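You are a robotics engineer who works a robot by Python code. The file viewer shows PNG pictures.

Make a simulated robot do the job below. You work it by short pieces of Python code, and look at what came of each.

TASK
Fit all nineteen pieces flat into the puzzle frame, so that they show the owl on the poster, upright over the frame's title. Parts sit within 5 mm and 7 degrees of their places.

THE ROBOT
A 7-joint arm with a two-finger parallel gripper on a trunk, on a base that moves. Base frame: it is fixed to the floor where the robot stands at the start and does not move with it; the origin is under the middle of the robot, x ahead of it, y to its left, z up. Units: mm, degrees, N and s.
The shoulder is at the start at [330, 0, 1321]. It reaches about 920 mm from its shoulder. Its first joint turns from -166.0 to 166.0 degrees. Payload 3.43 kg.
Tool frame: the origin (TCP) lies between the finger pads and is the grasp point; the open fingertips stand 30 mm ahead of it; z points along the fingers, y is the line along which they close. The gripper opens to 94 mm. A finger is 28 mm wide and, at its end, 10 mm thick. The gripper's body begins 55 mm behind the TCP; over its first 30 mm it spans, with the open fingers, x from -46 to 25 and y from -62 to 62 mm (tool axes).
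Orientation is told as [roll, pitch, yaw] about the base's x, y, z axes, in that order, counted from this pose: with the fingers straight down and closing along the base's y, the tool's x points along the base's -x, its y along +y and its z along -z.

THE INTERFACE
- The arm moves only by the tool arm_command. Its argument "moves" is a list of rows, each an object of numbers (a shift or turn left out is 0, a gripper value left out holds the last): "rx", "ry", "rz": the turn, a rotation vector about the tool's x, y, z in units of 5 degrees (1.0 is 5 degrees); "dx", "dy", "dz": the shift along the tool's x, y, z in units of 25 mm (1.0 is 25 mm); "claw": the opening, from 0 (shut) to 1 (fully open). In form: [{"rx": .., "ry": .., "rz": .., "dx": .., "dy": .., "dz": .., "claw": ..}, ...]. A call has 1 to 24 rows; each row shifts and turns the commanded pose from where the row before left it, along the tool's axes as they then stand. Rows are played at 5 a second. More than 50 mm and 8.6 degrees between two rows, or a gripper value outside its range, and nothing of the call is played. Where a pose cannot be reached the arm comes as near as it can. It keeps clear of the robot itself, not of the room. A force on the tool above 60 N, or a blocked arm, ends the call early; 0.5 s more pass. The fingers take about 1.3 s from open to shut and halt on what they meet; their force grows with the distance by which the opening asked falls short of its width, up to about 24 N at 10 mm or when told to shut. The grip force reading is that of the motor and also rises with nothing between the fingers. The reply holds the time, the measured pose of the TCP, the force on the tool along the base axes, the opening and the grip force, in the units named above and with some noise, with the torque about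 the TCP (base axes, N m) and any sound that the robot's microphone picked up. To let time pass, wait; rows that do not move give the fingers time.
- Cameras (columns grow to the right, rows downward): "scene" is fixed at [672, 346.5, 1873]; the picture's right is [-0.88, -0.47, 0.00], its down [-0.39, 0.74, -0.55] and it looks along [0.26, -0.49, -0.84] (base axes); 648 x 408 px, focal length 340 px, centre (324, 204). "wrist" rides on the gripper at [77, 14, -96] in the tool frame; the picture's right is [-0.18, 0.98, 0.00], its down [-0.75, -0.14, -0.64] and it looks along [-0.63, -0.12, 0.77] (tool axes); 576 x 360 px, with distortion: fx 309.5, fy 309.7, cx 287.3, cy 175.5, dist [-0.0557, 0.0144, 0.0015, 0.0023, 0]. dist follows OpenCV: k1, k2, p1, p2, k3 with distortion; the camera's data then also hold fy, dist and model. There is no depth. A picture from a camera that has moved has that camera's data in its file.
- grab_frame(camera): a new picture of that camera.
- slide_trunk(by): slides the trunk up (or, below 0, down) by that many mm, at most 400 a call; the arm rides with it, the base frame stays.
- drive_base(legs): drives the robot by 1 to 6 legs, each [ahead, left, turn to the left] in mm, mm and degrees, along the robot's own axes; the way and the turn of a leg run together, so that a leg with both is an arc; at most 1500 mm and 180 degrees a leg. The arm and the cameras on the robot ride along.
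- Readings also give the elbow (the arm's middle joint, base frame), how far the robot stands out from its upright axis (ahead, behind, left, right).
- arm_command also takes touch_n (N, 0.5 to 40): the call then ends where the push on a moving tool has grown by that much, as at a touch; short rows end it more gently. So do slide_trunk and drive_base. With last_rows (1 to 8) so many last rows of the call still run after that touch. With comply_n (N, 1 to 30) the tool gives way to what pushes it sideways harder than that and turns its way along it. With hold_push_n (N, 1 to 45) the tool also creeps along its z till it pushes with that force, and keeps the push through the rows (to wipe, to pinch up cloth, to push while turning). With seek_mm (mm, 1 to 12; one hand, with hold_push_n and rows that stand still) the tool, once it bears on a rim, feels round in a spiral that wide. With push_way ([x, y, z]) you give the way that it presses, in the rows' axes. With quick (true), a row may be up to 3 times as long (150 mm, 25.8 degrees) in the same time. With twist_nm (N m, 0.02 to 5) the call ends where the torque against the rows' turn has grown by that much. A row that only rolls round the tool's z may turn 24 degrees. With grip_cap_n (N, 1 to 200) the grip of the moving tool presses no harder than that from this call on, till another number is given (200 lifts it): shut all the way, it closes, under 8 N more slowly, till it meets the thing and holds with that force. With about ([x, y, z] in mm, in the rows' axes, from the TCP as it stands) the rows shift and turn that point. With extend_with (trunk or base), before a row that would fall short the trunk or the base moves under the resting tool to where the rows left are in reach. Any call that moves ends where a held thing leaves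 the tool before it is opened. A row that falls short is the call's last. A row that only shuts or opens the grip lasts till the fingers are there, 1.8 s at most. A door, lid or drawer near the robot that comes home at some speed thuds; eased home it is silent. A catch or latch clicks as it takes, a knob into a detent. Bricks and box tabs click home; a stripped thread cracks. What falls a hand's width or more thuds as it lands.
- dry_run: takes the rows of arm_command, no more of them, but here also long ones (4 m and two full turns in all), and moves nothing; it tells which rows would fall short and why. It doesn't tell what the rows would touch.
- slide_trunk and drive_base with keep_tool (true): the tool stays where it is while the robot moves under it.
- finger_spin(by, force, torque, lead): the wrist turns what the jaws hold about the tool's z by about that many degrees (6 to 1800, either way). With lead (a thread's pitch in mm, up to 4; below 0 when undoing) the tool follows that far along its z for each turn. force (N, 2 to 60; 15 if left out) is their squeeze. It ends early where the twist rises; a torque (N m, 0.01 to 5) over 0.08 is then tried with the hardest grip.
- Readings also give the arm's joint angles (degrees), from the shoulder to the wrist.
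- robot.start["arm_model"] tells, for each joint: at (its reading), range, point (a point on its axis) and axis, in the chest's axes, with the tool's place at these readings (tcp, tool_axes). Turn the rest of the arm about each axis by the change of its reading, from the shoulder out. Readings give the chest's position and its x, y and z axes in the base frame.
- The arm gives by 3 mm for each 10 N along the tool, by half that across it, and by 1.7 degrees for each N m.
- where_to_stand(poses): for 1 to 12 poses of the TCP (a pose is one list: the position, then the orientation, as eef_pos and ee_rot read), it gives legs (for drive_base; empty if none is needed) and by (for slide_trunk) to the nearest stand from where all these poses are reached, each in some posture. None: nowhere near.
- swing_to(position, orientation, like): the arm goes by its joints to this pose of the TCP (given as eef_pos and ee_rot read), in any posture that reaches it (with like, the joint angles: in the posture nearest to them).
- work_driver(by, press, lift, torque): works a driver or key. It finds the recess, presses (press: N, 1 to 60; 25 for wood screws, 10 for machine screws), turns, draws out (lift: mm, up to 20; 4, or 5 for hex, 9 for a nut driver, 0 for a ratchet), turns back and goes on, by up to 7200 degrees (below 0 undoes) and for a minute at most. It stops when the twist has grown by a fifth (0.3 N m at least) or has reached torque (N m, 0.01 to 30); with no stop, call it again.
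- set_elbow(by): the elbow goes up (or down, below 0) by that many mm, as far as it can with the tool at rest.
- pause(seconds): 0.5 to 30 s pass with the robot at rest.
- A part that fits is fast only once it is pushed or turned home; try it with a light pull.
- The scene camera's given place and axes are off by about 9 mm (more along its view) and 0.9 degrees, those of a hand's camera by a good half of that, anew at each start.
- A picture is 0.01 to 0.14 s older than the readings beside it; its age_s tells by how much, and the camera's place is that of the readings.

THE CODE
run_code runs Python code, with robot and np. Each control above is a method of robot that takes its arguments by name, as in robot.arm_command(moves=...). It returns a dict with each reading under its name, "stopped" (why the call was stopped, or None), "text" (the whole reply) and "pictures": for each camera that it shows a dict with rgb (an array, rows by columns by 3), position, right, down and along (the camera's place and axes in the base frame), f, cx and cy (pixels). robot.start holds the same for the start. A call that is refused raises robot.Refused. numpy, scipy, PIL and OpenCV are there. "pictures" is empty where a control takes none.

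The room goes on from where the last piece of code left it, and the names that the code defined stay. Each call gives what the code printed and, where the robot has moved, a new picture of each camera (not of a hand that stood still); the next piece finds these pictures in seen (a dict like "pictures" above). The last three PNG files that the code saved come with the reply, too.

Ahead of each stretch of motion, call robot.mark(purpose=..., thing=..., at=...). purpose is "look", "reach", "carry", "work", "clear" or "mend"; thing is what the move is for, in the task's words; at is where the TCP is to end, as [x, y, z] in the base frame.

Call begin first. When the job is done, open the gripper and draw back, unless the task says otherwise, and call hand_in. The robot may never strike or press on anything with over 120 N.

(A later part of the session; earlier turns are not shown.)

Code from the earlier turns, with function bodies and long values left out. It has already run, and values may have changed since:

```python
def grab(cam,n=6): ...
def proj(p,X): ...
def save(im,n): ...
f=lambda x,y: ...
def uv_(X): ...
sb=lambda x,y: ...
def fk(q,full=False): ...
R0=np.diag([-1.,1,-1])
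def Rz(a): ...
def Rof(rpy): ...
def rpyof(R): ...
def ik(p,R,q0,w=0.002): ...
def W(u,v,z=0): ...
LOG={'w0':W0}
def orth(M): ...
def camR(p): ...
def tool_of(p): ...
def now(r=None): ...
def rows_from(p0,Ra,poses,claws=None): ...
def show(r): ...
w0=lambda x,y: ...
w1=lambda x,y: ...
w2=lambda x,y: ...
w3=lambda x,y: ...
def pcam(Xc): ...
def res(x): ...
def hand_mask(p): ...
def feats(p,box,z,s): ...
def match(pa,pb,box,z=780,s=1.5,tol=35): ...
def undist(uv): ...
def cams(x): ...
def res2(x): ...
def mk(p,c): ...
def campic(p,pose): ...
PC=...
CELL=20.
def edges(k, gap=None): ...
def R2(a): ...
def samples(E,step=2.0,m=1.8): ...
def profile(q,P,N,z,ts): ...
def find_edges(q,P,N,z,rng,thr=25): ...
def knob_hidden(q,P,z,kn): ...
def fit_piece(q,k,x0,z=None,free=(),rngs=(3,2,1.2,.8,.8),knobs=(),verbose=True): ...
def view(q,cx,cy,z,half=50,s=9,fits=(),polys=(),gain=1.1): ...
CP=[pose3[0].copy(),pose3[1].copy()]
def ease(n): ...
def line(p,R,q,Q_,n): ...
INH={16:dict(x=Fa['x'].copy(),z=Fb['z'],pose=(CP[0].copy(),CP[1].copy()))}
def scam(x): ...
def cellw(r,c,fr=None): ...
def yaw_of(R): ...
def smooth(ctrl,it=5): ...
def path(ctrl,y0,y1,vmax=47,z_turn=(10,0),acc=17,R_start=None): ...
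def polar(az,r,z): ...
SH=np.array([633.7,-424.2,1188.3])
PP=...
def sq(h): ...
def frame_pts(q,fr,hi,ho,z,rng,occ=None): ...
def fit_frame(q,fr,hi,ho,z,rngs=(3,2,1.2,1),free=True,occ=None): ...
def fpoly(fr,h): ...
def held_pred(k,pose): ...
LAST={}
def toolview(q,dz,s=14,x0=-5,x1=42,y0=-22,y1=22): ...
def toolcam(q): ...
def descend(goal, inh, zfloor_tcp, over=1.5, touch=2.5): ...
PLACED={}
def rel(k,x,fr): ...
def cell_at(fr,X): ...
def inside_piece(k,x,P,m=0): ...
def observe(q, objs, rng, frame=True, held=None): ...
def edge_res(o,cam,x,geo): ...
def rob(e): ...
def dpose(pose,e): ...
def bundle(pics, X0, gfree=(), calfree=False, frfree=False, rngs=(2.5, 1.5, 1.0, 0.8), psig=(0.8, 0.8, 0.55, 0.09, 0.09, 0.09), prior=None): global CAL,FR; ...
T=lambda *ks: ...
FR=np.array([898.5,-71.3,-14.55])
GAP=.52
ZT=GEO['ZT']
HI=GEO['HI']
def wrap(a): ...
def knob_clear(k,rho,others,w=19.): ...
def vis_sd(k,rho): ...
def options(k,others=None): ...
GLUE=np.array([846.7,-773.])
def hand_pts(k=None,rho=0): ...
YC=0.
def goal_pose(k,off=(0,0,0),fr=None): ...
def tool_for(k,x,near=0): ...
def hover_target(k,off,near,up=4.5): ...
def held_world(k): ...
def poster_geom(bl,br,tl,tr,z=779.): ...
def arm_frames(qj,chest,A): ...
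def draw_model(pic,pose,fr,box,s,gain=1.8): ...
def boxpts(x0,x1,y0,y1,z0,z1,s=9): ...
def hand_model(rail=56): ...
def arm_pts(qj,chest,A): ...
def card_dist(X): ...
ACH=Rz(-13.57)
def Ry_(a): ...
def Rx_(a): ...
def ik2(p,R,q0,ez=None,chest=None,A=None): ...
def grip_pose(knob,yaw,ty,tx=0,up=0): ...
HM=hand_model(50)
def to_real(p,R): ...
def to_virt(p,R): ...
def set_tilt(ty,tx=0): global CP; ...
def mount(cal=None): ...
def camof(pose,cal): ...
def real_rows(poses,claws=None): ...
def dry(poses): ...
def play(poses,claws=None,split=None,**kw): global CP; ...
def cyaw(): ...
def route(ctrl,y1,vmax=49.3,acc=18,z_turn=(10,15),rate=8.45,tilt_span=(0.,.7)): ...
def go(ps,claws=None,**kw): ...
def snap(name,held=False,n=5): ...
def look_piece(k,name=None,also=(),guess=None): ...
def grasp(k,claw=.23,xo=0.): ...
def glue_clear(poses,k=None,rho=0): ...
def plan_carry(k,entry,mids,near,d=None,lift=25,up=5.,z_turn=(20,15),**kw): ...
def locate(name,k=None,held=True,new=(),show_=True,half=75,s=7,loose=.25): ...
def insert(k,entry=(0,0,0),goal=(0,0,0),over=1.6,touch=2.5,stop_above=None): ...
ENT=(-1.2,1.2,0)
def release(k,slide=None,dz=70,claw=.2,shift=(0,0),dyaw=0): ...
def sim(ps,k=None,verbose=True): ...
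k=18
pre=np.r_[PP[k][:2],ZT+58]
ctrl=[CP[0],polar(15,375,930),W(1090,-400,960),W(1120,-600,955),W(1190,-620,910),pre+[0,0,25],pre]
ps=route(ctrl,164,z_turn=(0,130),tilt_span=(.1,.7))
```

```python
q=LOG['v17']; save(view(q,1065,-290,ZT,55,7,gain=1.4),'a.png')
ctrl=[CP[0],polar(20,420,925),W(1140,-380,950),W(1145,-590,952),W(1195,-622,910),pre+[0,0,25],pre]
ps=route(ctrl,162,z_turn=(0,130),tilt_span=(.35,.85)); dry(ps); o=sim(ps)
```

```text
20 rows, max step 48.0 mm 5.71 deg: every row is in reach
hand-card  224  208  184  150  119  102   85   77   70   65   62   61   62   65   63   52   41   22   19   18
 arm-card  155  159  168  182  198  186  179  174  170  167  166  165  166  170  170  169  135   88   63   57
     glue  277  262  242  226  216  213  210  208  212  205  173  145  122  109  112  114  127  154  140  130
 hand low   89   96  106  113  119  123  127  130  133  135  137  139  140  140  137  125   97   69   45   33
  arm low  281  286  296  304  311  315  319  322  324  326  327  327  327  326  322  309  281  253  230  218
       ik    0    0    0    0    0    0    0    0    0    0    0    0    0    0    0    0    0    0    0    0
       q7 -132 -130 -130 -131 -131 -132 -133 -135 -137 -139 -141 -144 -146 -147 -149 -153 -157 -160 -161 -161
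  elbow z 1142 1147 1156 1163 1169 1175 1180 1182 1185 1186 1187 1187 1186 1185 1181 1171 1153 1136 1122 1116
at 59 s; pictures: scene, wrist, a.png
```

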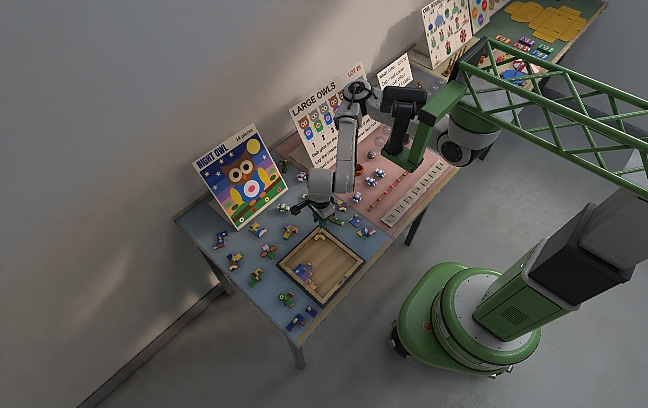

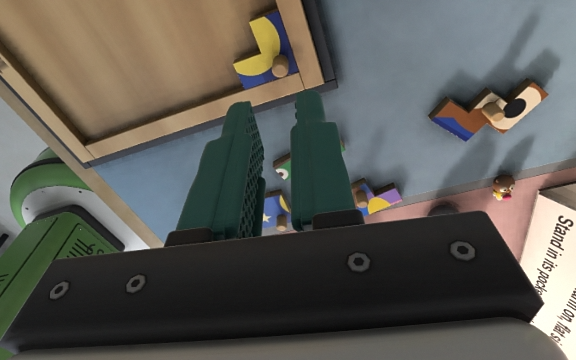

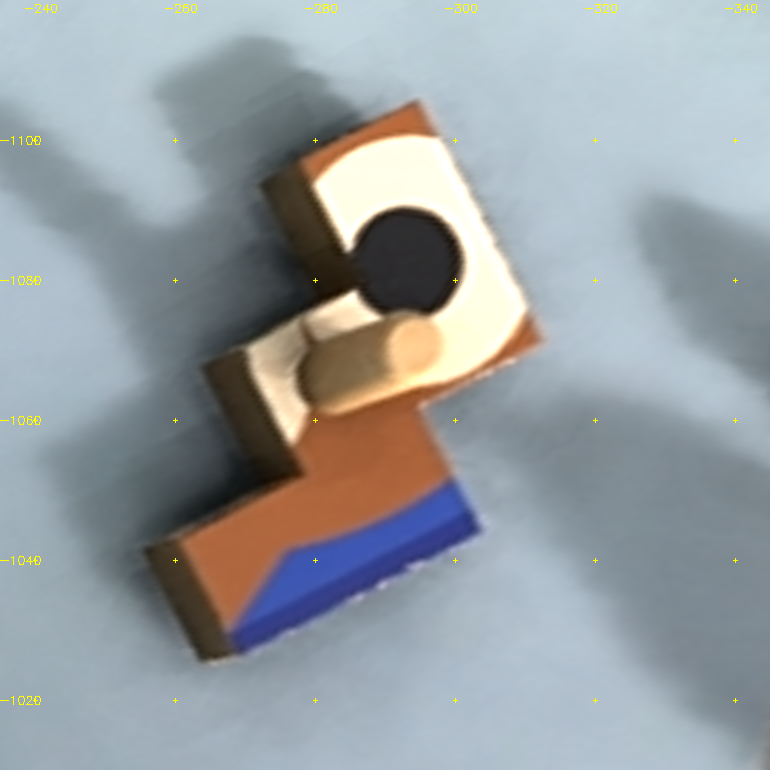

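```python
PC[10]=([(1,4),(1,5),(2,4),(2,3),(3,3)],(2,4)); PC[5]=([(0,1),(0,2),(0,3),(1,3)],(0,2)); PC[4]=([(0,4),(0,5)],(0,4))
G=-np.ones((9,9),int)
for j,(cs,kn) in PC.items():
    for c in cs: assert G[c]<0,(j,c); G[c]=j
print(G); PP[4]=(856.6,89.84,-99.)
F=fit_piece(LOG['v17'],10,(1066,-282,-153),z=ZT); PP[10]=tuple(F['x'])
robot.mark(purpose='reach',thing='Z-shaped puzzle piece with the beak',at=list(np.r_[PP[18][:2],ZT+35]))
r=go(ps,[.23]*len(ps)); look_piece(18)
```

```text
[[ 0  5  5  5  4  4  1 17 17]
 [ 0  0  0  5 10 10  1  1 17]
 [15 15  0 10 10  1  1 13 13]
 [16 15 15 10 18 11 11 13 13]
 [16 15 18 18 18 11 11 11  8]
 [16  7 18  7 14 14  8  8  8]
 [16  7  7  7  6 14 14  2  8]
 [ 9  9  9  6  6  6  3  2  2]
 [ 9 12 12 12  6  3  3  3  2]]
piece 10 [1066.1  -281.98 -152.79] z 787.0 gap 0.52 rms 0.14 n 97/111 sd [0.05 0.05 0.11]
t 63.6 at [1063.4 -902.9  844.2] [  0.03   0.05 162.13] meas-cmd [-1.6  1.1 -0.8] [-0.05 -0.04  0.13] F [0.7, -0.5, -0.2] w 22.2 0.1 q [72.0, 79.7, -102.1, 83.0, 77.0, -65.5, -161.2] el [697.0, -786.0, 1119.0]
   >> joints allow a turn about the tool's z of: [360.0, -10.0]
piece 18 [1062.88 -903.94  121.86] z 787.0 gap 0.52 rms 0.13 n 60/64 sd [0.06 0.07 0.14]
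piece at [1063.02 -904.04  122.02] dz -0.58 offset [-0.37 -1.17] above 56.6 rho 40.12
at 64 s; pictures: scene, wrist, a.png
```

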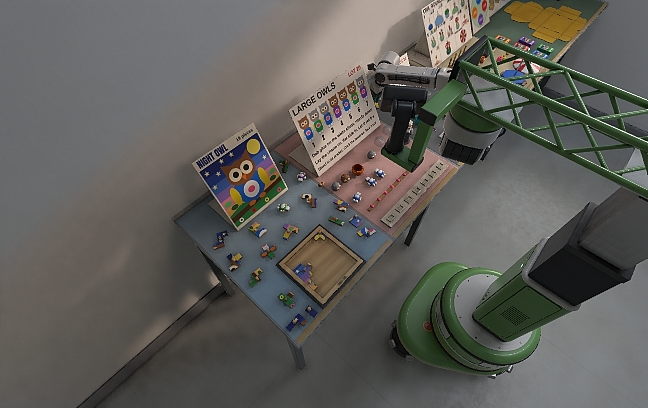

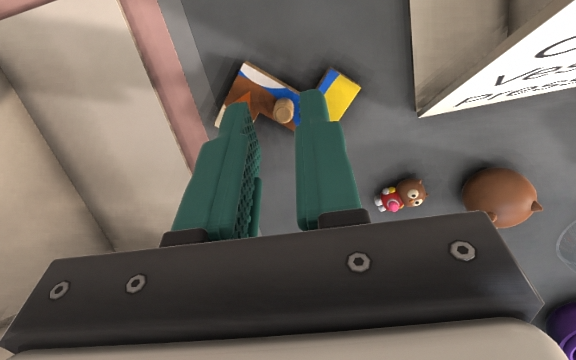

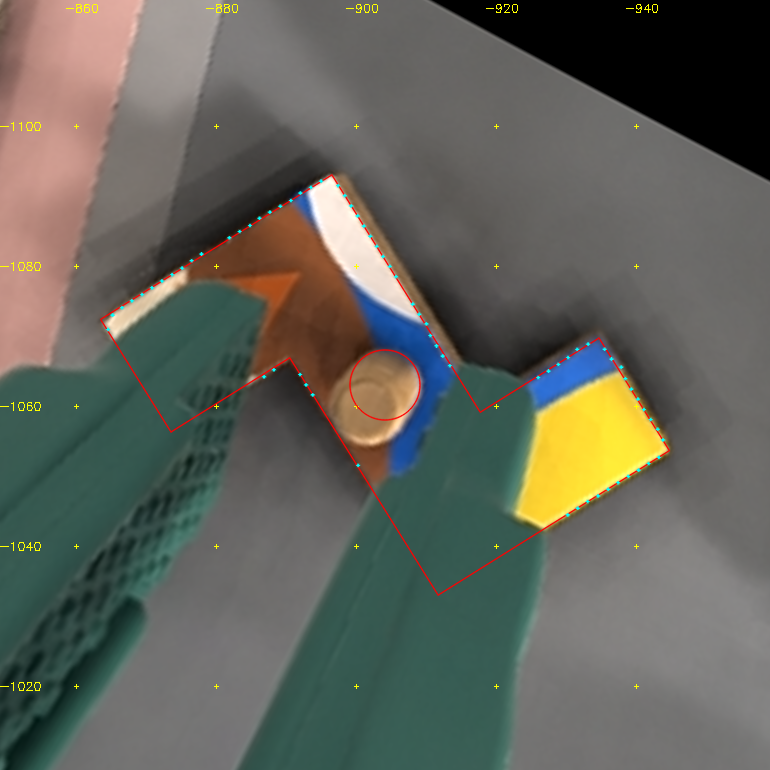

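```python
def grasp(k,claw=.23,xo=0.,h=32.7):
    pv,Rv=LAST['vis']; x=LAST['pk']; y=yaw_of(Rv); d=np.r_[x[:2]-R2(y)@np.array([xo,YC]),ZT+h]-pv; Q_=CP[1]; p=CP[0].copy()
    ps=[(p+d*[.8,.8,.3],Q_),(p+d*[1,1,.72],Q_),(p+d*[1,1,.93],Q_),(p+d,Q_),(p+d,Q_)]
    r=play(ps,[claw]*4+[0])
    q=snap('p%db'%k,True); rho=wrap(y-x[2]); zr=r['pose'][0][2]-ZT
    qq=toolcam(q); F=fit_piece(qq,k,[xo,YC,-rho],z=-h,rngs=(3,2,1.2,.8,.8),free=('z',))
    zs=np.array([h,zr,-F['z']]); ws=1/np.array([.55,.55,max(F['sd'][-1]*1.3,.3)])**2; zh=float(zs@ws/ws.sum())
    F=fit_piece(qq,k,F['x'],z=-zh,rngs=(1.2,.8,.8)); INH[k]=np.r_[F['x'],zh]
    print('in hand',INH[k].round(2),'expected yaw',round(-rho,2),'heights',zs.round(2))
    save(view(qq,0,0,-zh,55,7,[(k,F)],gain=1.2),'a.png'); return r
r=grasp(18,xo=3,h=34.8)
k=18; ENT=(-1.0,-1.3,0); DF=np.array([-.5,1.,0])
ps=plan_carry(k,ENT,[W(1215,-620,885),W(1135,-612,950),W(1125,-380,945),polar(25,430,900)],25,lift=35,z_turn=(205,10)); dry(ps); print(LAST['split'],LAST['y1']); o=sim(ps,k)
print(np.array([np.r_[uv_(p),yaw_of(R)] for p,R in ps])[:10].round())
```

```text
t 65.3 at [1066.7 -905.2  822. ] [  0.08   0.12 162.11] meas-cmd [-0.8  0.9 -1.2] [-0.12 -0.09  0.11] F [0.3, 0.0, 0.4] w 9.1 24.0 q [70.8, 77.7, -102.7, 80.2, 75.8, -64.0, -162.3] el [706.0, -780.0, 1108.0]
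   >> joints allow a turn about the tool's z of: [360.0, -10.0]
piece 18 [  3.39  -0.02 -39.84] z -34.8 gap 0.52 rms 0.09 n 56/57 sd [0.08 0.06 0.12 0.22]
piece 18 [  3.4   -0.02 -39.85] z -34.8 gap 0.52 rms 0.09 n 56/57 sd [0.06 0.05 0.12]
in hand [  3.4   -0.02 -39.85  34.84] expected yaw -40.12 heights [34.8 35.  34.8]
27 rows, max step 48.1 mm 8.44 deg: every row is in reach
24 25.326800115673876
hand-card   19   21   28   44   51   58   61   61   63   66   70   75   75   77   85  109  141  160  180  209  243  278  282  277  275  274  274
 arm-card   50   71  117  162  184  187  189  188  188  189  189  189  190  189  175  159  148  144  144  148  156  166  169  168  168  168  168
     glue  123  142  131  112  103   80   84  107  130  163  156  135  123  117  125  148  179  213  246  276  304  330  337  334  334  333  333
 hand low   13   40   69   98  119  125  126  124  121  118  113  109  104   99   93   88   83   78   73   68   63   54   37   25   22   20   18
  arm low  208  235  263  292  311  314  310  301  290  278  265  252  239  226  214  203  193  184  176  166  157  146  134  129  128  127  127
       ik    0    0    0    0    0    0    0    0    0    0    0    0    0    0    0    0    0    0    0    0    0    0    0    0    0    0    0
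       q7 -162 -161 -158 -156 -150 -142 -128 -111  -94  -77  -60  -44  -29  -14   -1   12   24   35   47   59   71   81   86   86   85   85   85
  elbow z 1110 1124 1140 1157 1169 1171 1167 1158 1149 1138 1126 1114 1101 1089 1078 1068 1059 1050 1043 1034 1025 1015 1004  999  998  997  997
[[1255. -621.  835.  162.]
 [1246. -621.  862.  162.]
 [1209. -619.  891.  162.]
 [1172. -615.  920.  162.]
 [1144. -586.  941.  162.]
 [1134. -540.  947.  162.]
 [1130. -493.  947.  157.]
 [1127. -446.  946.  149.]
 [1122. -399.  943.  140.]
 [1116. -353.  939.  132.]]
at 65 s; pictures: scene, wrist, a.png
```

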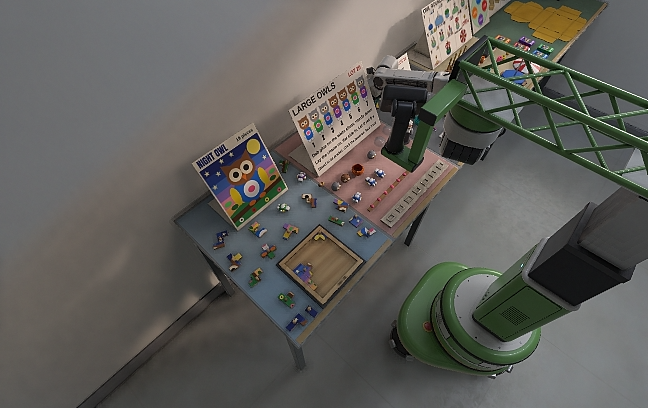

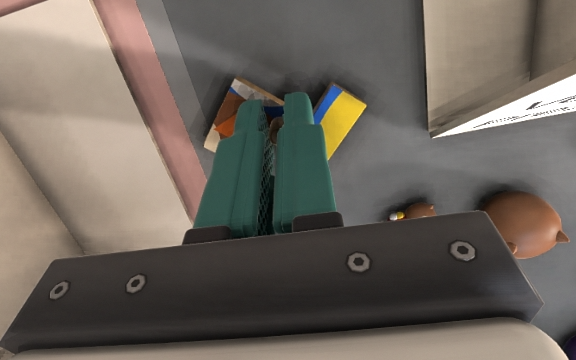

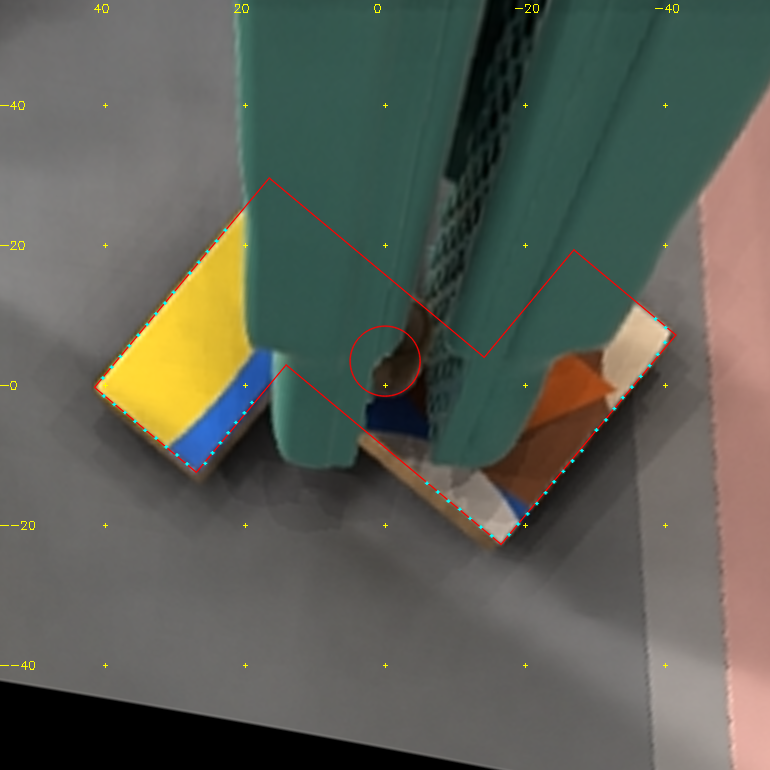

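```python
robot.mark(purpose='carry',thing='Z-shaped puzzle piece with the beak',at=list(LAST['hv']-[0,0,13]))
r=go(ps,split=LAST['split'])
locate('h18',18)
```

```text
t 70.5 at [895.3 -54.5 846.1] [ 0.39  0.17 25.46] meas-cmd [-2.6  2.1 -1.2] [0.28 0.32 0.14] F [-0.7, 0.6, 0.1] w 9.2 24.3 q [-15.5, 72.7, -97.5, 111.0, 83.4, -89.4, 88.4] el [984.0, -378.0, 1074.0]
   >> joints allow a turn about the tool's z of: [90.0, -260.0]
t 71.5 at [898.6 -54.3 839.7] [ 0.39  0.11 25.56] meas-cmd [-0.7  1.2 -0.6] [0.31 0.27 0.23] F [0.0, 0.2, 0.2] w 9.2 24.2 q [-15.6, 72.3, -97.9, 109.9, 82.9, -89.1, 87.5] el [982.0, -373.0, 1074.0]
   >> joints allow a turn about the tool's z of: [90.0, -260.0]
located [898.99 -54.87 840.19] [ 0.29  0.2  25.55] shift [ 0.4  -0.55  0.51 -0.14  0.04 -0.01] sd [0.11 0.13 0.05] vs cmd [-0.27  0.69 -0.11] 0.23
   piece 17 n 67 [ 0.9  -0.72 -0.07] was [ 0.64 -0.38  0.  ] sd [0.12 0.09 0.2 ]
   in hand now [  3.4   -0.04 -39.86] n 49 rms 0.14 was [  3.4   -0.02 -39.85  34.84]
   held piece vs slot [-1.4  -2.11  0.23] top above placed tops 13.3
at 72 s; pictures: scene, wrist, a.png
```

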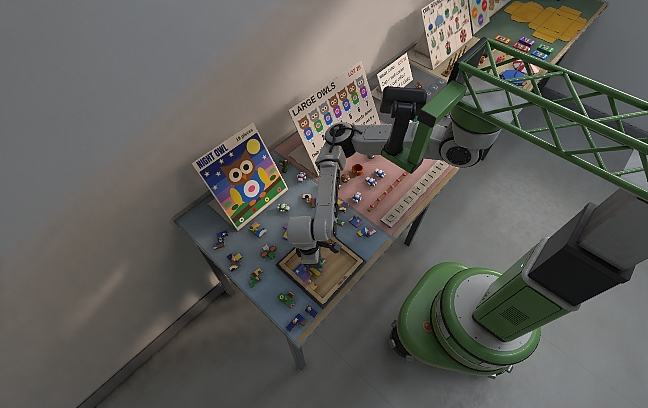

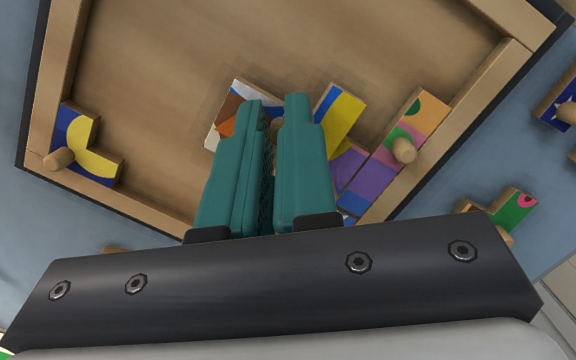

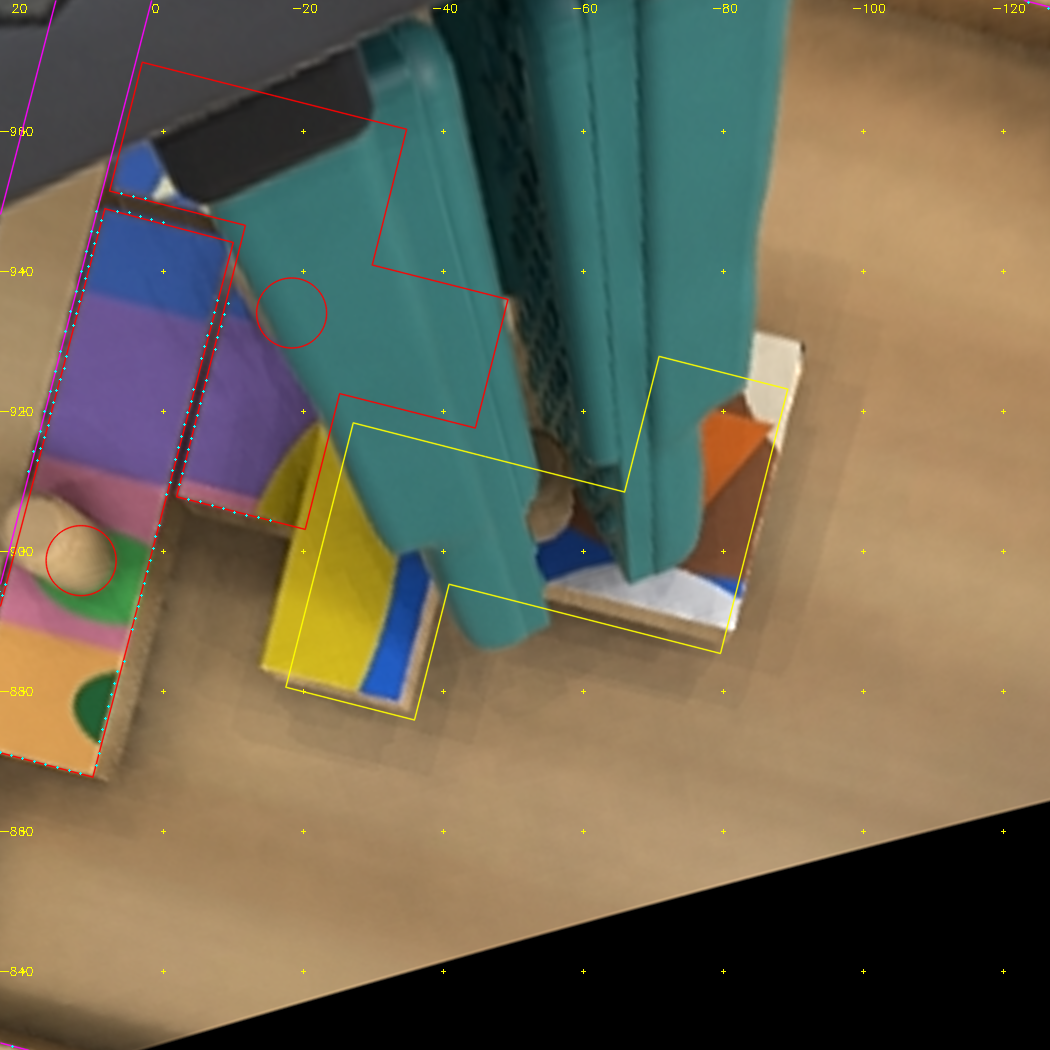

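```python
r=insert(18,(-.8,-1.2,0),(.3,-.1,0))
locate('d18',18)
```

```text
correction [0.38 0.98] -0.23 above entry 4.9
t 73.9 at [900.1 -52.3 826.7] [-0.15  0.15 25.18] meas-cmd [-1.1  1.7  1.4] [-0.2   0.08  0.08] F [1.4, -0.8, 0.2] w 9.2 24.1 q [-16.2, 71.3, -98.8, 108.5, 81.7, -88.7, 87.4] el [981.0, -370.0, 1064.0]
   >> joints allow a turn about the tool's z of: [90.0, -260.0]
STOPPED stopped in row 10: the force on the tool changed by as much as was asked; the commanded po (of 11)
located [899.87 -53.03 827.67] [-0.21  0.23 25.05] shift [-0.2  -0.78  0.92 -0.09  0.04 -0.13] sd [0.1  0.13 0.06] vs cmd [-1.34  0.89  0.92] -0.05
   in hand now [  3.38  -0.01 -39.92] n 52 rms 0.12 was [  3.4   -0.02 -39.85  34.84]
   held piece vs slot [-0.81 -0.38 -0.28] top above placed tops 0.8
at 74 s; pictures: scene, wrist, a.png
```

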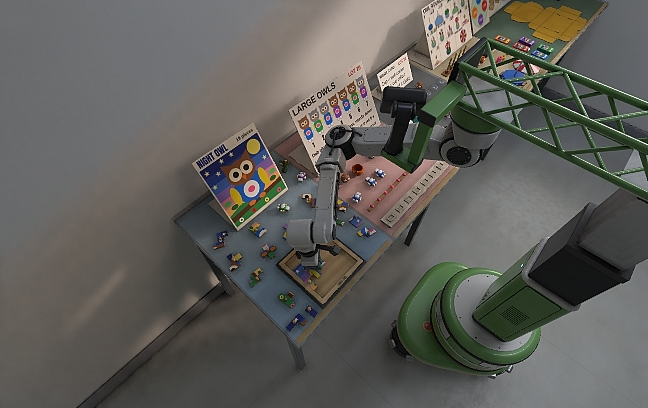

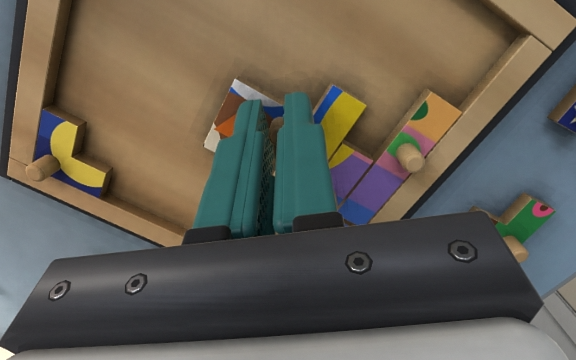

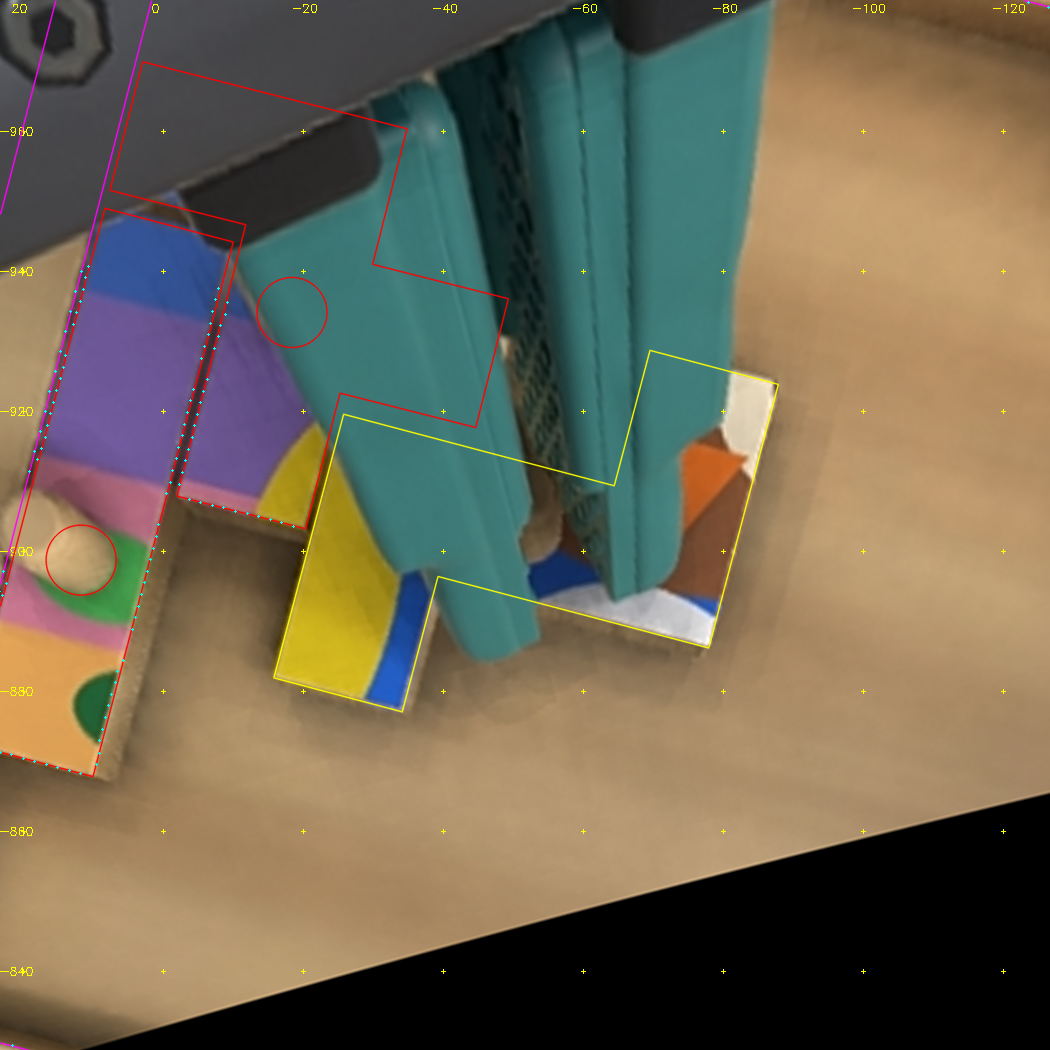

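```python
r=release(18,slide=(1.05,.3,.25))
locate('v18',18,held=False,new=(18,))
import itertools,time
HMs=HM[::2]; t0=time.time(); cand=[]
OWL=np.array([1150,-370.])
for yaw in range(-180,180,6):
    for ty in range(-36,37,4):
        for tx in (-4,0,4):
            for xo in (-7,0,7):
                p,R=grip_pose(np.array(PP[9])[:2]-R2(yaw)@[xo,0],yaw,ty,tx); X=p+HMs@R.T; d=card_dist(X).min()
                if d>13: cand.append((d,yaw,ty,tx,xo))
print(len(cand),time.time()-t0)
import collections
best=collections.defaultdict(list)
for c in sorted(cand,reverse=True): best[(c[1]//24*24,c[2]//8*8)].append(c)
for key in sorted(best): print(key,[tuple(np.round(c).astype(int).tolist()) for c in best[key][:2]])
```

```text
t 76.3 at [900.2 -53.  897.8] [-0.07 -0.07 25.65] meas-cmd [-2.1  0.9  0.9] [-0.03 -0.09  0.3 ] F [-0.3, 0.2, -0.8] w 19.5 0.1 q [-15.7, 76.4, -92.2, 112.7, 88.6, -93.3, 89.8] el [993.0, -374.0, 1101.0]
   >> joints allow a turn about the tool's z of: [80.0, -260.0]
located [900.83 -53.41 898.26] [-0.1  -0.03 25.57] shift [ 0.6  -0.39  0.42 -0.04  0.02 -0.08] sd [0.18 0.18 0.08] vs cmd [-1.47  0.49  1.31] 0.22
   piece 18 n 85 [-0.57 -0.17  0.1 ] was [ 0.24 -0.08 -0.03] sd [0.15 0.1  0.18]
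1213 1.9247725009918213
(-192, -8) [(20, -174, -4, -4, 0), (19, -180, -4, -4, 0)]
(-192, 0) [(20, -180, 0, -4, 7), (19, -174, 0, -4, 7)]
(-168, -16) [(16, -150, -12, 0, -7), (14, -156, -12, 0, -7)]
(-168, -8) [(21, -150, -8, 0, -7), (21, -156, -8, 0, -7)]
(-168, 0) [(18, -168, 0, -4, 7), (17, -150, 0, -4, 7)]
(-144, -16) [(21, -138, -12, 4, -7), (20, -144, -12, 4, -7)]
(-144, -8) [(25, -138, -8, 0, -7), (24, -132, -4, 0, 7)]
(-144, 0) [(15, -144, 0, -4, 7), (14, -138, 0, -4, 7)]
(-120, -8) [(26, -120, -4, 4, 7), (25, -114, -4, 4, 7)]
(-96, 16) [(21, -78, 20, 4, -7), (18, -78, 20, 4, 0)]
(-96, 24) [(34, -78, 28, 4, 0), (32, -78, 28, 4, -7)]
(-96, 32) [(37, -78, 36, 0, 0), (37, -84, 36, 4, 7)]
(-72, 16) [(27, -54, 20, 0, -7), (26, -60, 20, 0, -7)]
(-72, 24) [(33, -72, 28, 0, -7), (33, -60, 28, -4, 0)]
(-72, 32) [(38, -72, 36, -4, 0), (36, -72, 32, 0, 7)]
(-48, -32) [(13, -30, -28, 4, -7)]
(-48, -24) [(15, -30, -20, 4, 0), (14, -30, -20, 4, -7)]
(-48, -16) [(16, -30, -12, 4, -7), (15, -30, -16, 4, -7)]
(-48, -8) [(18, -36, -4, 4, -7), (17, -30, -4, 4, -7)]
(-48, 0) [(20, -30, 4, 4, -7), (19, -36, 0, 4, -7)]
(-48, 8) [(32, -30, 12, 4, -7), (30, -30, 12, 4, 0)]
(-48, 16) [(33, -30, 16, 4, 7), (32, -30, 16, 4, 0)]
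(-48, 24) [(32, -48, 24, -4, 7), (29, -48, 24, -4, 0)]
(-24, -8) [(17, -24, -4, 4, -7), (16, -18, -4, 4, -7)]
(-24, 0) [(25, -6, 4, 4, -7), (25, -12, 4, 4, -7)]
(-24, 8) [(36, -24, 12, 4, -7), (34, -12, 12, 0, -7)]
(-24, 16) [(35, -12, 16, 0, 7), (34, -24, 16, 0, 0)]
(-24, 24) [(17, -24, 24, -4, 7), (15, -6, 24, 4, 7)]
(0, 0) [(24, 0, 4, 4, -7), (23, 0, 4, 4, 0)]
(0, 8) [(24, 0, 8, 4, 7), (24, 0, 12, 0, -7)]
(0, 16) [(26, 0, 16, 0, -7), (26, 0, 20, 0, 7)]
(0, 24) [(20, 6, 24, 4, 7), (18, 12, 24, 0, 7)]
(24, 16) [(16, 24, 20, -4, -7), (15, 30, 20, -4, -7)]
(24, 24) [(15, 24, 24, -4, 0), (14, 30, 28, -4, 7)]
(24, 32) [(13, 42, 36, -4, 7)]
(72, -40) [(32, 90, -36, -4, 7), (31, 90, -36, -4, 0)]
(72, -32) [(26, 90, -32, -4, 7), (24, 90, -32, -4, 0)]
(72, -24) [(14, 90, -24, -4, 7)]
(72, 0) [(22, 90, 4, -4, 0), (22, 84, 4, -4, 0)]
(72, 8) [(21, 78, 8, -4, 7), (20, 84, 8, -4, 7)]
(96, -40) [(38, 108, -36, 4, 0), (37, 102, -36, 0, 0)]
(96, -32) [(36, 108, -32, 0, -7), (36, 96, -32, -4, 7)]
(96, -24) [(32, 108, -24, -4, 0), (31, 114, -24, 0, 7)]
(96, -16) [(22, 114, -16, -4, 7), (19, 114, -16, -4, 0)]
(96, 0) [(21, 96, 4, -4, 0), (19, 96, 4, -4, 7)]
(96, 8) [(18, 96, 8, -4, 7), (16, 114, 8, 0, 7)]
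(120, -40) [(20, 120, -36, 4, -7), (15, 120, -36, 4, 0)]
(120, -32) [(32, 120, -28, 4, -7), (30, 120, -28, 4, 0)]
(120, -24) [(30, 120, -24, 0, -7), (29, 120, -24, 4, 7)]
(120, -16) [(25, 120, -16, -4, 7), (22, 126, -16, -4, -7)]
(120, -8) [(20, 132, -8, -4, 7), (19, 138, -8, -4, 0)]
(120, 0) [(20, 126, 4, -4, 7), (20, 126, 4, -4, 0)]
(120, 8) [(19, 126, 8, -4, 7), (16, 120, 8, 0, 0)]
(144, -16) [(15, 144, -12, -4, -7), (15, 150, -12, 0, -7)]
(144, -8) [(21, 162, -4, -4, 0), (21, 150, -8, -4, -7)]
(144, 0) [(19, 144, 0, -4, 7), (18, 150, 0, -4, 0)]
(144, 8) [(16, 150, 12, -4, 7), (15, 150, 8, -4, 7)]
(144, 16) [(15, 150, 16, -4, 7), (15, 150, 16, -4, 0)]
(144, 24) [(14, 150, 24, -4, 0), (14, 150, 24, -4, 7)]
(168, -8) [(21, 168, -4, -4, 0), (20, 174, -4, -4, -7)]
(168, 0) [(19, 174, 0, -4, 7), (18, 168, 0, -4, 7)]
at 76 s; pictures: scene, wrist, a.png
```

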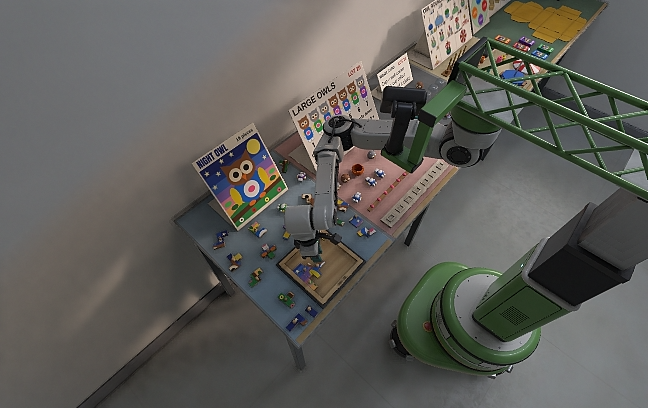

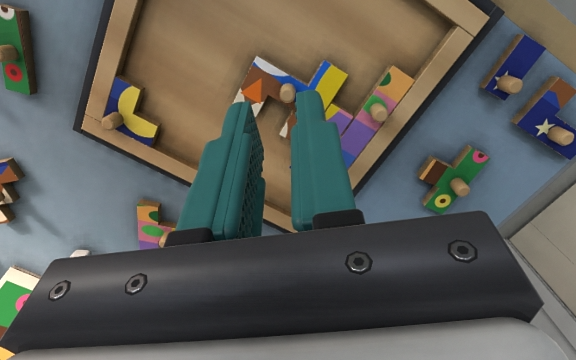

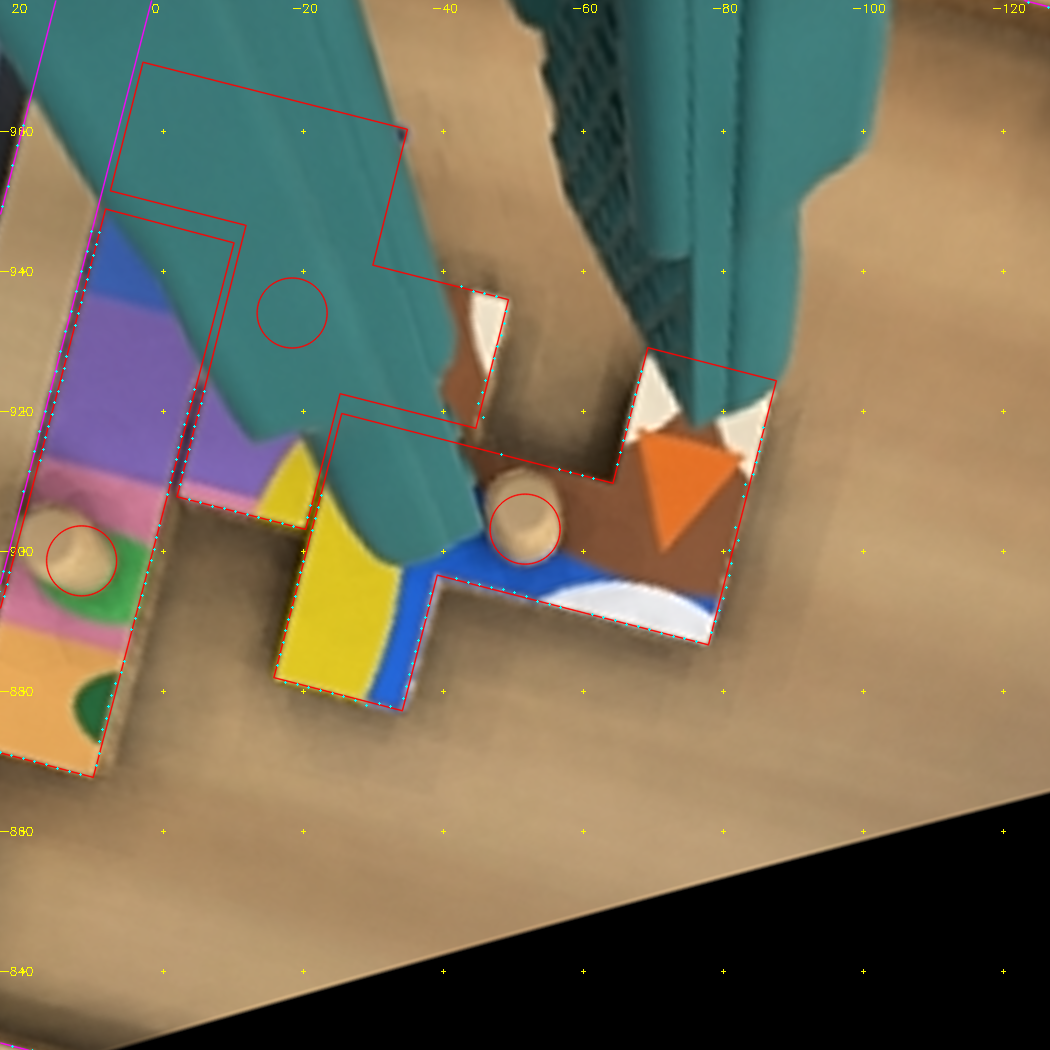

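```python
t0=time.time(); res9=[]
opts=[(-14,12,0,-4),(-14,16,0,4),(-24,14,0,0),(-6,8,0,-7),(-14,8,0,-7),(0,12,0,-7),(-132,-4,0,7),(-138,-8,0,-7),(-120,-4,4,7),(-6,4,4,-7),(90,4,-4,0),(120,-24,0,-7),(-60,20,0,-7),(-30,-12,4,-7)]
for us,vs in[(716,-259),(740,-150),(740,-50),(740,50),(740,150)]:
  for zs in(1188,1260):
    ch=W(us,vs,zs); o=[]
    for yaw,ty,tx,xo in opts:
        p,R=grip_pose(np.array(PP[9])[:2]-R2(yaw)@[xo,0],yaw,ty,tx); az=np.degrees(np.arctan2(-89-vs,1308-us))
        q0=np.array([28-az,75,-92,62,85,-88,wrap(20+az-yaw)]); qj,e=ik2(p,R,q0,zs-90,ch,Rz(-14))
        if e<1: o.append((min(card_dist(arm_pts(qj,ch,Rz(-14))).min(),card_dist(p+HMs@R.T).min()),yaw,ty,tx,card_dist(arm_pts(qj,ch,Rz(-14))).min(),qj[3],qj[6]))
    o.sort(reverse=True); print(us,vs,zs,[tuple(np.round(c).astype(int).tolist()) for c in o[:4]])
print(time.time()-t0)
```

```text
716 -259 1188 [(20, -120, -4, 4, 20, 68, 164), (19, -6, 4, 4, 19, 68, 51), (19, 90, 4, -4, 19, 71, -43), (16, -132, -4, 0, 16, 69, 172)]
716 -259 1260 [(18, 90, 4, -4, 18, 62, -46), (17, -6, 4, 4, 17, 58, 47), (17, -120, -4, 4, 17, 58, 160), (16, -14, 8, 0, 16, 51, 46)]
740 -150 1188 [(19, -120, -4, 4, 19, 84, 164), (19, 90, 4, -4, 19, 87, -44), (19, -6, 4, 4, 19, 84, 50), (16, -132, -4, 0, 16, 86, 172)]
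740 -150 1260 [(19, 90, 4, -4, 19, 80, -45), (18, -120, -4, 4, 18, 76, 162), (18, -6, 4, 4, 18, 77, 49), (18, -14, 8, 0, 18, 71, 49)]
740 -50 1188 [(15, -132, -4, 0, 15, 89, 169), (15, 90, 4, -4, 15, 88, -53), (15, -138, -8, 0, 15, 87, 172), (14, -120, -4, 4, 14, 85, 155)]
740 -50 1260 [(15, -132, -4, 0, 15, 81, 169), (15, 90, 4, -4, 15, 81, -53), (15, -138, -8, 0, 15, 80, 172), (14, -30, -12, 4, 14, 93, 81)]
740 50 1188 [(15, -30, -12, 4, 15, 97, 66), (11, -138, -8, 0, 11, 84, 163), (8, 90, 4, -4, 8, 85, -64), (8, -132, -4, 0, 8, 85, 158)]
740 50 1260 [(14, -30, -12, 4, 14, 90, 69), (11, 120, -24, 0, 11, 39, -131), (11, -138, -8, 0, 11, 77, 163), (9, -60, 20, 0, 9, 42, 51)]
740 150 1188 [(16, -30, -12, 4, 17, 89, 52), (-3, -24, 14, 0, -3, 53, 21), (-5, -132, -4, 0, -5, 76, 144), (-6, 90, 4, -4, -6, 76, -78)]
740 150 1260 [(16, -30, -12, 4, 17, 82, 55), (-7, -132, -4, 0, -7, 68, 143), (-9, -24, 14, 0, -9, 34, 12), (-13, -14, 12, 0, -13, 42, 7)]
5.226898670196533
at 76 s; pictures: none, as the robot has not moved
```

```python
options(7)
set_tilt(0); k=7; pre=np.r_[PP[k][:2],ZT+55]
ctrl=[CP[0],(CP[0]+pre)/2+[0,0,35],pre+[0,0,40],pre]
ps=route(ctrl,-82,z_turn=(0,12)); dry(ps); o=sim(ps)
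```

```text
piece 7 yaw -100 turn 85
  [-180 pick 80 place 165 clr 17 sd 0.12] [-165 pick 95 place -179 clr 16 sd 0.12] [-150 pick 110 place -164 clr 16 sd 0.12] [-135 pick 125 place -149 clr 18 sd 0.12] [-120 pick 140 place -134 clr 20 sd 0.12] [-105 pick 155 place -119 clr 20 sd 0.12] [-90 pick 170 place -104 clr 17 sd 0.12] [-75 pick -175 place -89 clr 16 sd 0.18] [-60 pick -160 place -74 clr 16 sd 0.29] [-45 pick -145 place -59 clr 18 sd 0.30] [-30 pick -130 place -44 clr 20 sd 0.34] [-15 pick -115 place -29 clr 20 sd 0.18] [0 pick -100 place -14 clr 17 sd 0.18] [15 pick -85 place 0 clr 16 sd 0.16] [30 pick -70 place 15 clr 16 sd 0.13] [45 pick -55 place 30 clr 18 sd 0.20] [60 pick -40 place 45 clr 20 sd 0.33] [75 pick -25 place 60 clr 20 sd 0.28] [90 pick -10 place 75 clr 17 sd 0.28] [105 pick 5 place 90 clr 16 sd 0.27] [120 pick 20 place 105 clr 16 sd 0.12] [135 pick 35 place 120 clr 18 sd 0.12] [150 pick 50 place 135 clr 20 sd 0.12] [165 pick 65 place 150 clr 20 sd 0.12]
16 rows, max step 19.4 mm 8.20 deg: every row is in reach
hand-card  287  271  256  242  229  213  194  175  155  135  116   98   79   60   47   41
 arm-card  166  164  162  160  159  159  159  160  161  162  164  168  162  143  129  124
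     glue  365  358  353  349  346  345  344  346  349  353  358  365  373  382  384  383
 hand low   86   87   88   90   90   91   91   90   88   86   83   79   73   63   45   33
  arm low  239  239  239  239  240  240  237  237  237  231  222  213  200  196  191  186
       ik    0    0    0    0    0    0    0    0    0    0    0    0    0    0    0    0
       q7   93   99  104  110  115  121  126  132  137  142  147  151  154  155  154  153
  elbow z 1100 1100 1100 1100 1101 1101 1098 1098 1098 1093 1086 1078 1067 1064 1058 1054
at 76 s; pictures: scene, wrist
```

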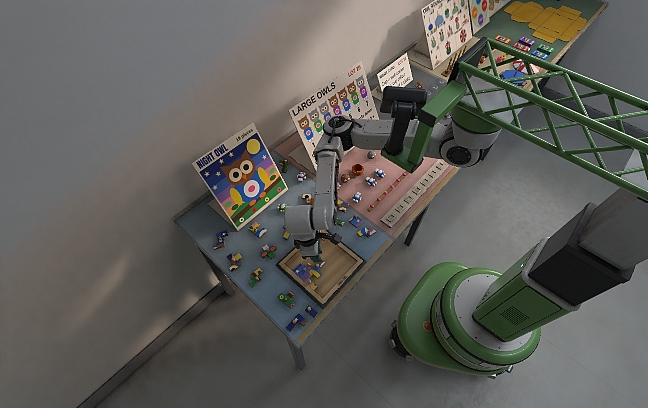

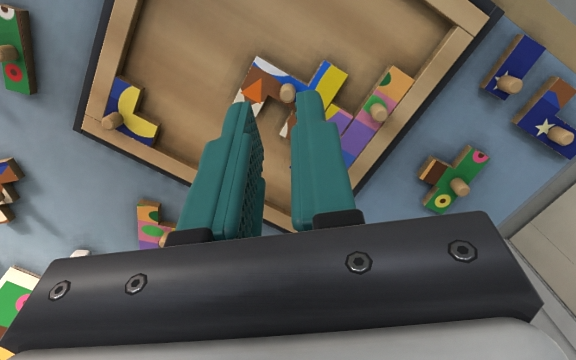

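```python
ps=route(ctrl,-74,z_turn=(0,12))
robot.mark(purpose='reach',thing='U-shaped puzzle piece',at=list(np.r_[PP[k][:2],ZT+32.7]))
r=go(ps,[.23]*len(ps)); look_piece(7)
```

```text
t 79.7 at [1170.1  -66.1  842.5] [ -0.24   0.14 -73.77] meas-cmd [-1.9  1.9  0.5] [0.06 0.27 0.23] F [-0.5, -0.7, 0.3] w 21.2 0.0 q [-19.0, 73.4, -88.4, 68.0, 74.2, -85.3, 147.5] el [984.0, -352.0, 1087.0]
   >> joints allow a turn about the tool's z of: [50.0, -320.0]
piece 7 [1170.88  -68.79 -100.85] z 787.0 gap 0.52 rms 0.11 n 42/44 sd [0.06 0.08 0.2 ]
piece at [1170.89  -68.77 -100.9 ] dz -0.1 offset [ 0.77 -2.72] above 55.4 rho 27.12
at 80 s; pictures: scene, wrist, a.png
```

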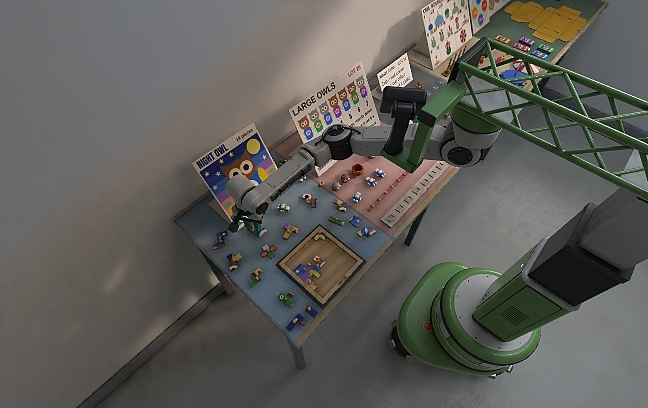

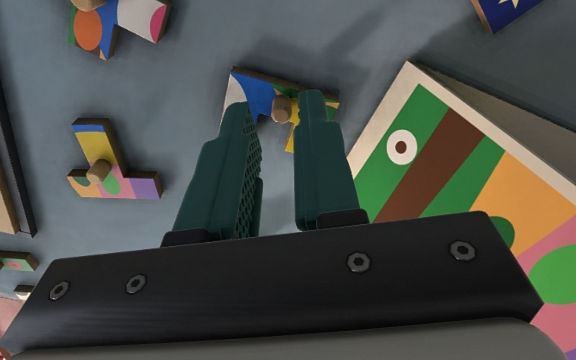

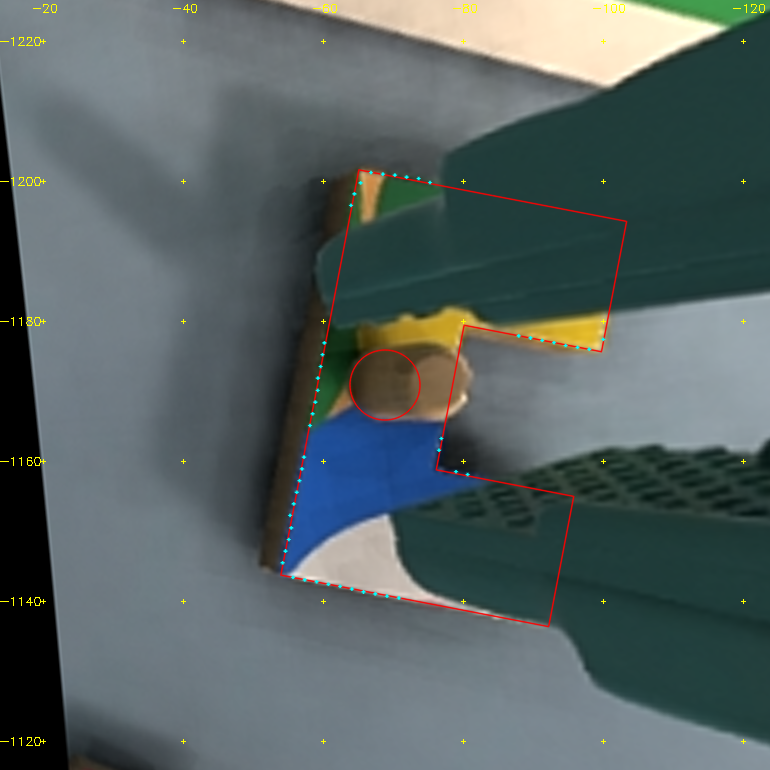

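```python
r=grasp(7,xo=-5)
def sdist(k,x,P):
    d=(P-x[:2])@R2(x[2]); E=edges(k); A=np.array([e[0] for e in E]);Bv=np.array([e[1] for e in E])-A
    t=np.clip(np.einsum('pej,ej->pe',d[:,None]-A,Bv)/np.sum(Bv*Bv,1),0,1); dd=np.linalg.norm(d[:,None]-A-t[...,None]*Bv,axis=2).min(1)
    cs,(kr,kc)=PC[k]; S=set(cs); ins=np.ones(len(P),bool)
    for sx in(-GAP,GAP):
        for sy in(-GAP,GAP):
            ins&=np.array([(a,b) in S for a,b in zip(kr-np.round((d[:,0]+sx)/CELL).astype(int),kc-np.round((d[:,1]+sy)/CELL).astype(int))])
    return np.where(ins,-dd,dd)
def outline(k,x):
    P=np.array([a+(b-a)*t for a,b,n in edges(k) for t in(0,.15,.5,.85,1)]); return x[:2]+P@R2(x[2]).T
def gaps(k,off):
    x=goal_pose(k,off); P=outline(k,x); g={'wall':HI-abs((P-FR[:2])@R2(FR[2])).max()}
    for j,xj in PLACED.items():
        if j!=k and np.linalg.norm(xj[:2]-x[:2])<110: g[j]=min(sdist(j,xj,P).min(),sdist(k,x,outline(j,xj)).min())
    return g
def room(k,a=None,b=None,ra=(-3,3),rb=(-3,3)):
    A=np.arange(ra[0],ra[1]+.01,.25) if a is None else [a]; Bb=np.arange(rb[0],rb[1]+.01,.25) if b is None else [b]
    best=max((min(gaps(k,(u,v,t)).values()),u,v,t) for u in A for v in Bb for t in(0,))
    best=max((min(gaps(k,(best[1]+du,best[2]+dv,t)).values()),best[1]+du,best[2]+dv,t) for du in((-.12,0,.12) if a is None else(0,)) for dv in((-.12,0,.12) if b is None else(0,)) for t in np.arange(-.9,.91,.3))
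    print('best entry',np.round(best[1:],2),'gap %.2f'%best[0],{j:round(float(v),2) for j,v in gaps(k,best[1:]).items() if v<4}); return tuple(best[1:])
def status(): print({j:rel(j,x,FR).round(1).tolist() for j,x in PLACED.items()})
status(); ENT=room(7,a=-1.6)
k=7; DF=np.array([-1.,.8,0])
ps=plan_carry(k,ENT,[(CP[0]+np.r_[cellw(6,2),838])/2+[0,0,55]],10,d=(1,0),lift=35); dry(ps); print(LAST['split'],LAST['y1']); o=sim(ps,k)
```

```text
t 81.6 at [1173.1  -73.6  819.7] [ -0.22   0.12 -73.73] meas-cmd [-1.   2.   0.4] [0.06 0.25 0.27] F [-0.4, 0.3, 0.5] w 9.5 24.2 q [-18.7, 72.4, -90.4, 66.6, 74.1, -82.7, 146.5] el [985.0, -356.0, 1077.0]
   >> joints allow a turn about the tool's z of: [30.0, -320.0]
piece 7 [ -4.86  -0.21 -27.09] z -32.4 gap 0.52 rms 0.09 n 42/43 sd [0.17 0.12 0.18 0.38]
piece 7 [ -4.8   -0.25 -27.1 ] z -32.6 gap 0.52 rms 0.10 n 42/43 sd [0.08 0.06 0.18]
in hand [ -4.8   -0.25 -27.1   32.61] expected yaw -27.12 heights [32.7  32.73 32.45]
{16: [-0.8, 0.0, -0.2], 15: [1.0, -0.2, 0.3], 17: [0.9, -0.7, -0.1], 18: [-0.6, -0.2, 0.1]}
best entry [-1.6  -0.25 -0.  ] gap 0.98 {16: 1.29, 15: 3.57, 18: 0.98}
19 rows, max step 23.7 mm 7.73 deg: every row is in reach
16 12.580290527635896
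hand-card   25   45   66   87  108  129  151  174  198  222  246  271  297  321  328  323  321  320  319
 arm-card  115  135  158  164  162  161  162  162  162  164  165  167  170  173  174  173  172  172  172
     glue  375  370  363  358  354  352  352  353  356  360  364  370  377  383  383  379  378  377  377
 hand low   11   30   39   45   50   54   57   59   61   61   61   60   58   53   37   25   22   20   18
  arm low  214  225  227  228  230  232  233  234  236  236  237  236  236  232  220  213  211  210  209
       ik    0    0    0    0    0    0    0    0    0    0    0    0    0    0    0    0    0    0    0
       q7  148  151  150  147  144  140  136  132  129  125  121  117  113  112  113  113  113  113  113
  elbow z 1081 1088 1089 1091 1092 1093 1095 1096 1097 1098 1099 1098 1098 1095 1084 1078 1077 1076 1075
at 82 s; pictures: scene, wrist, a.png
```

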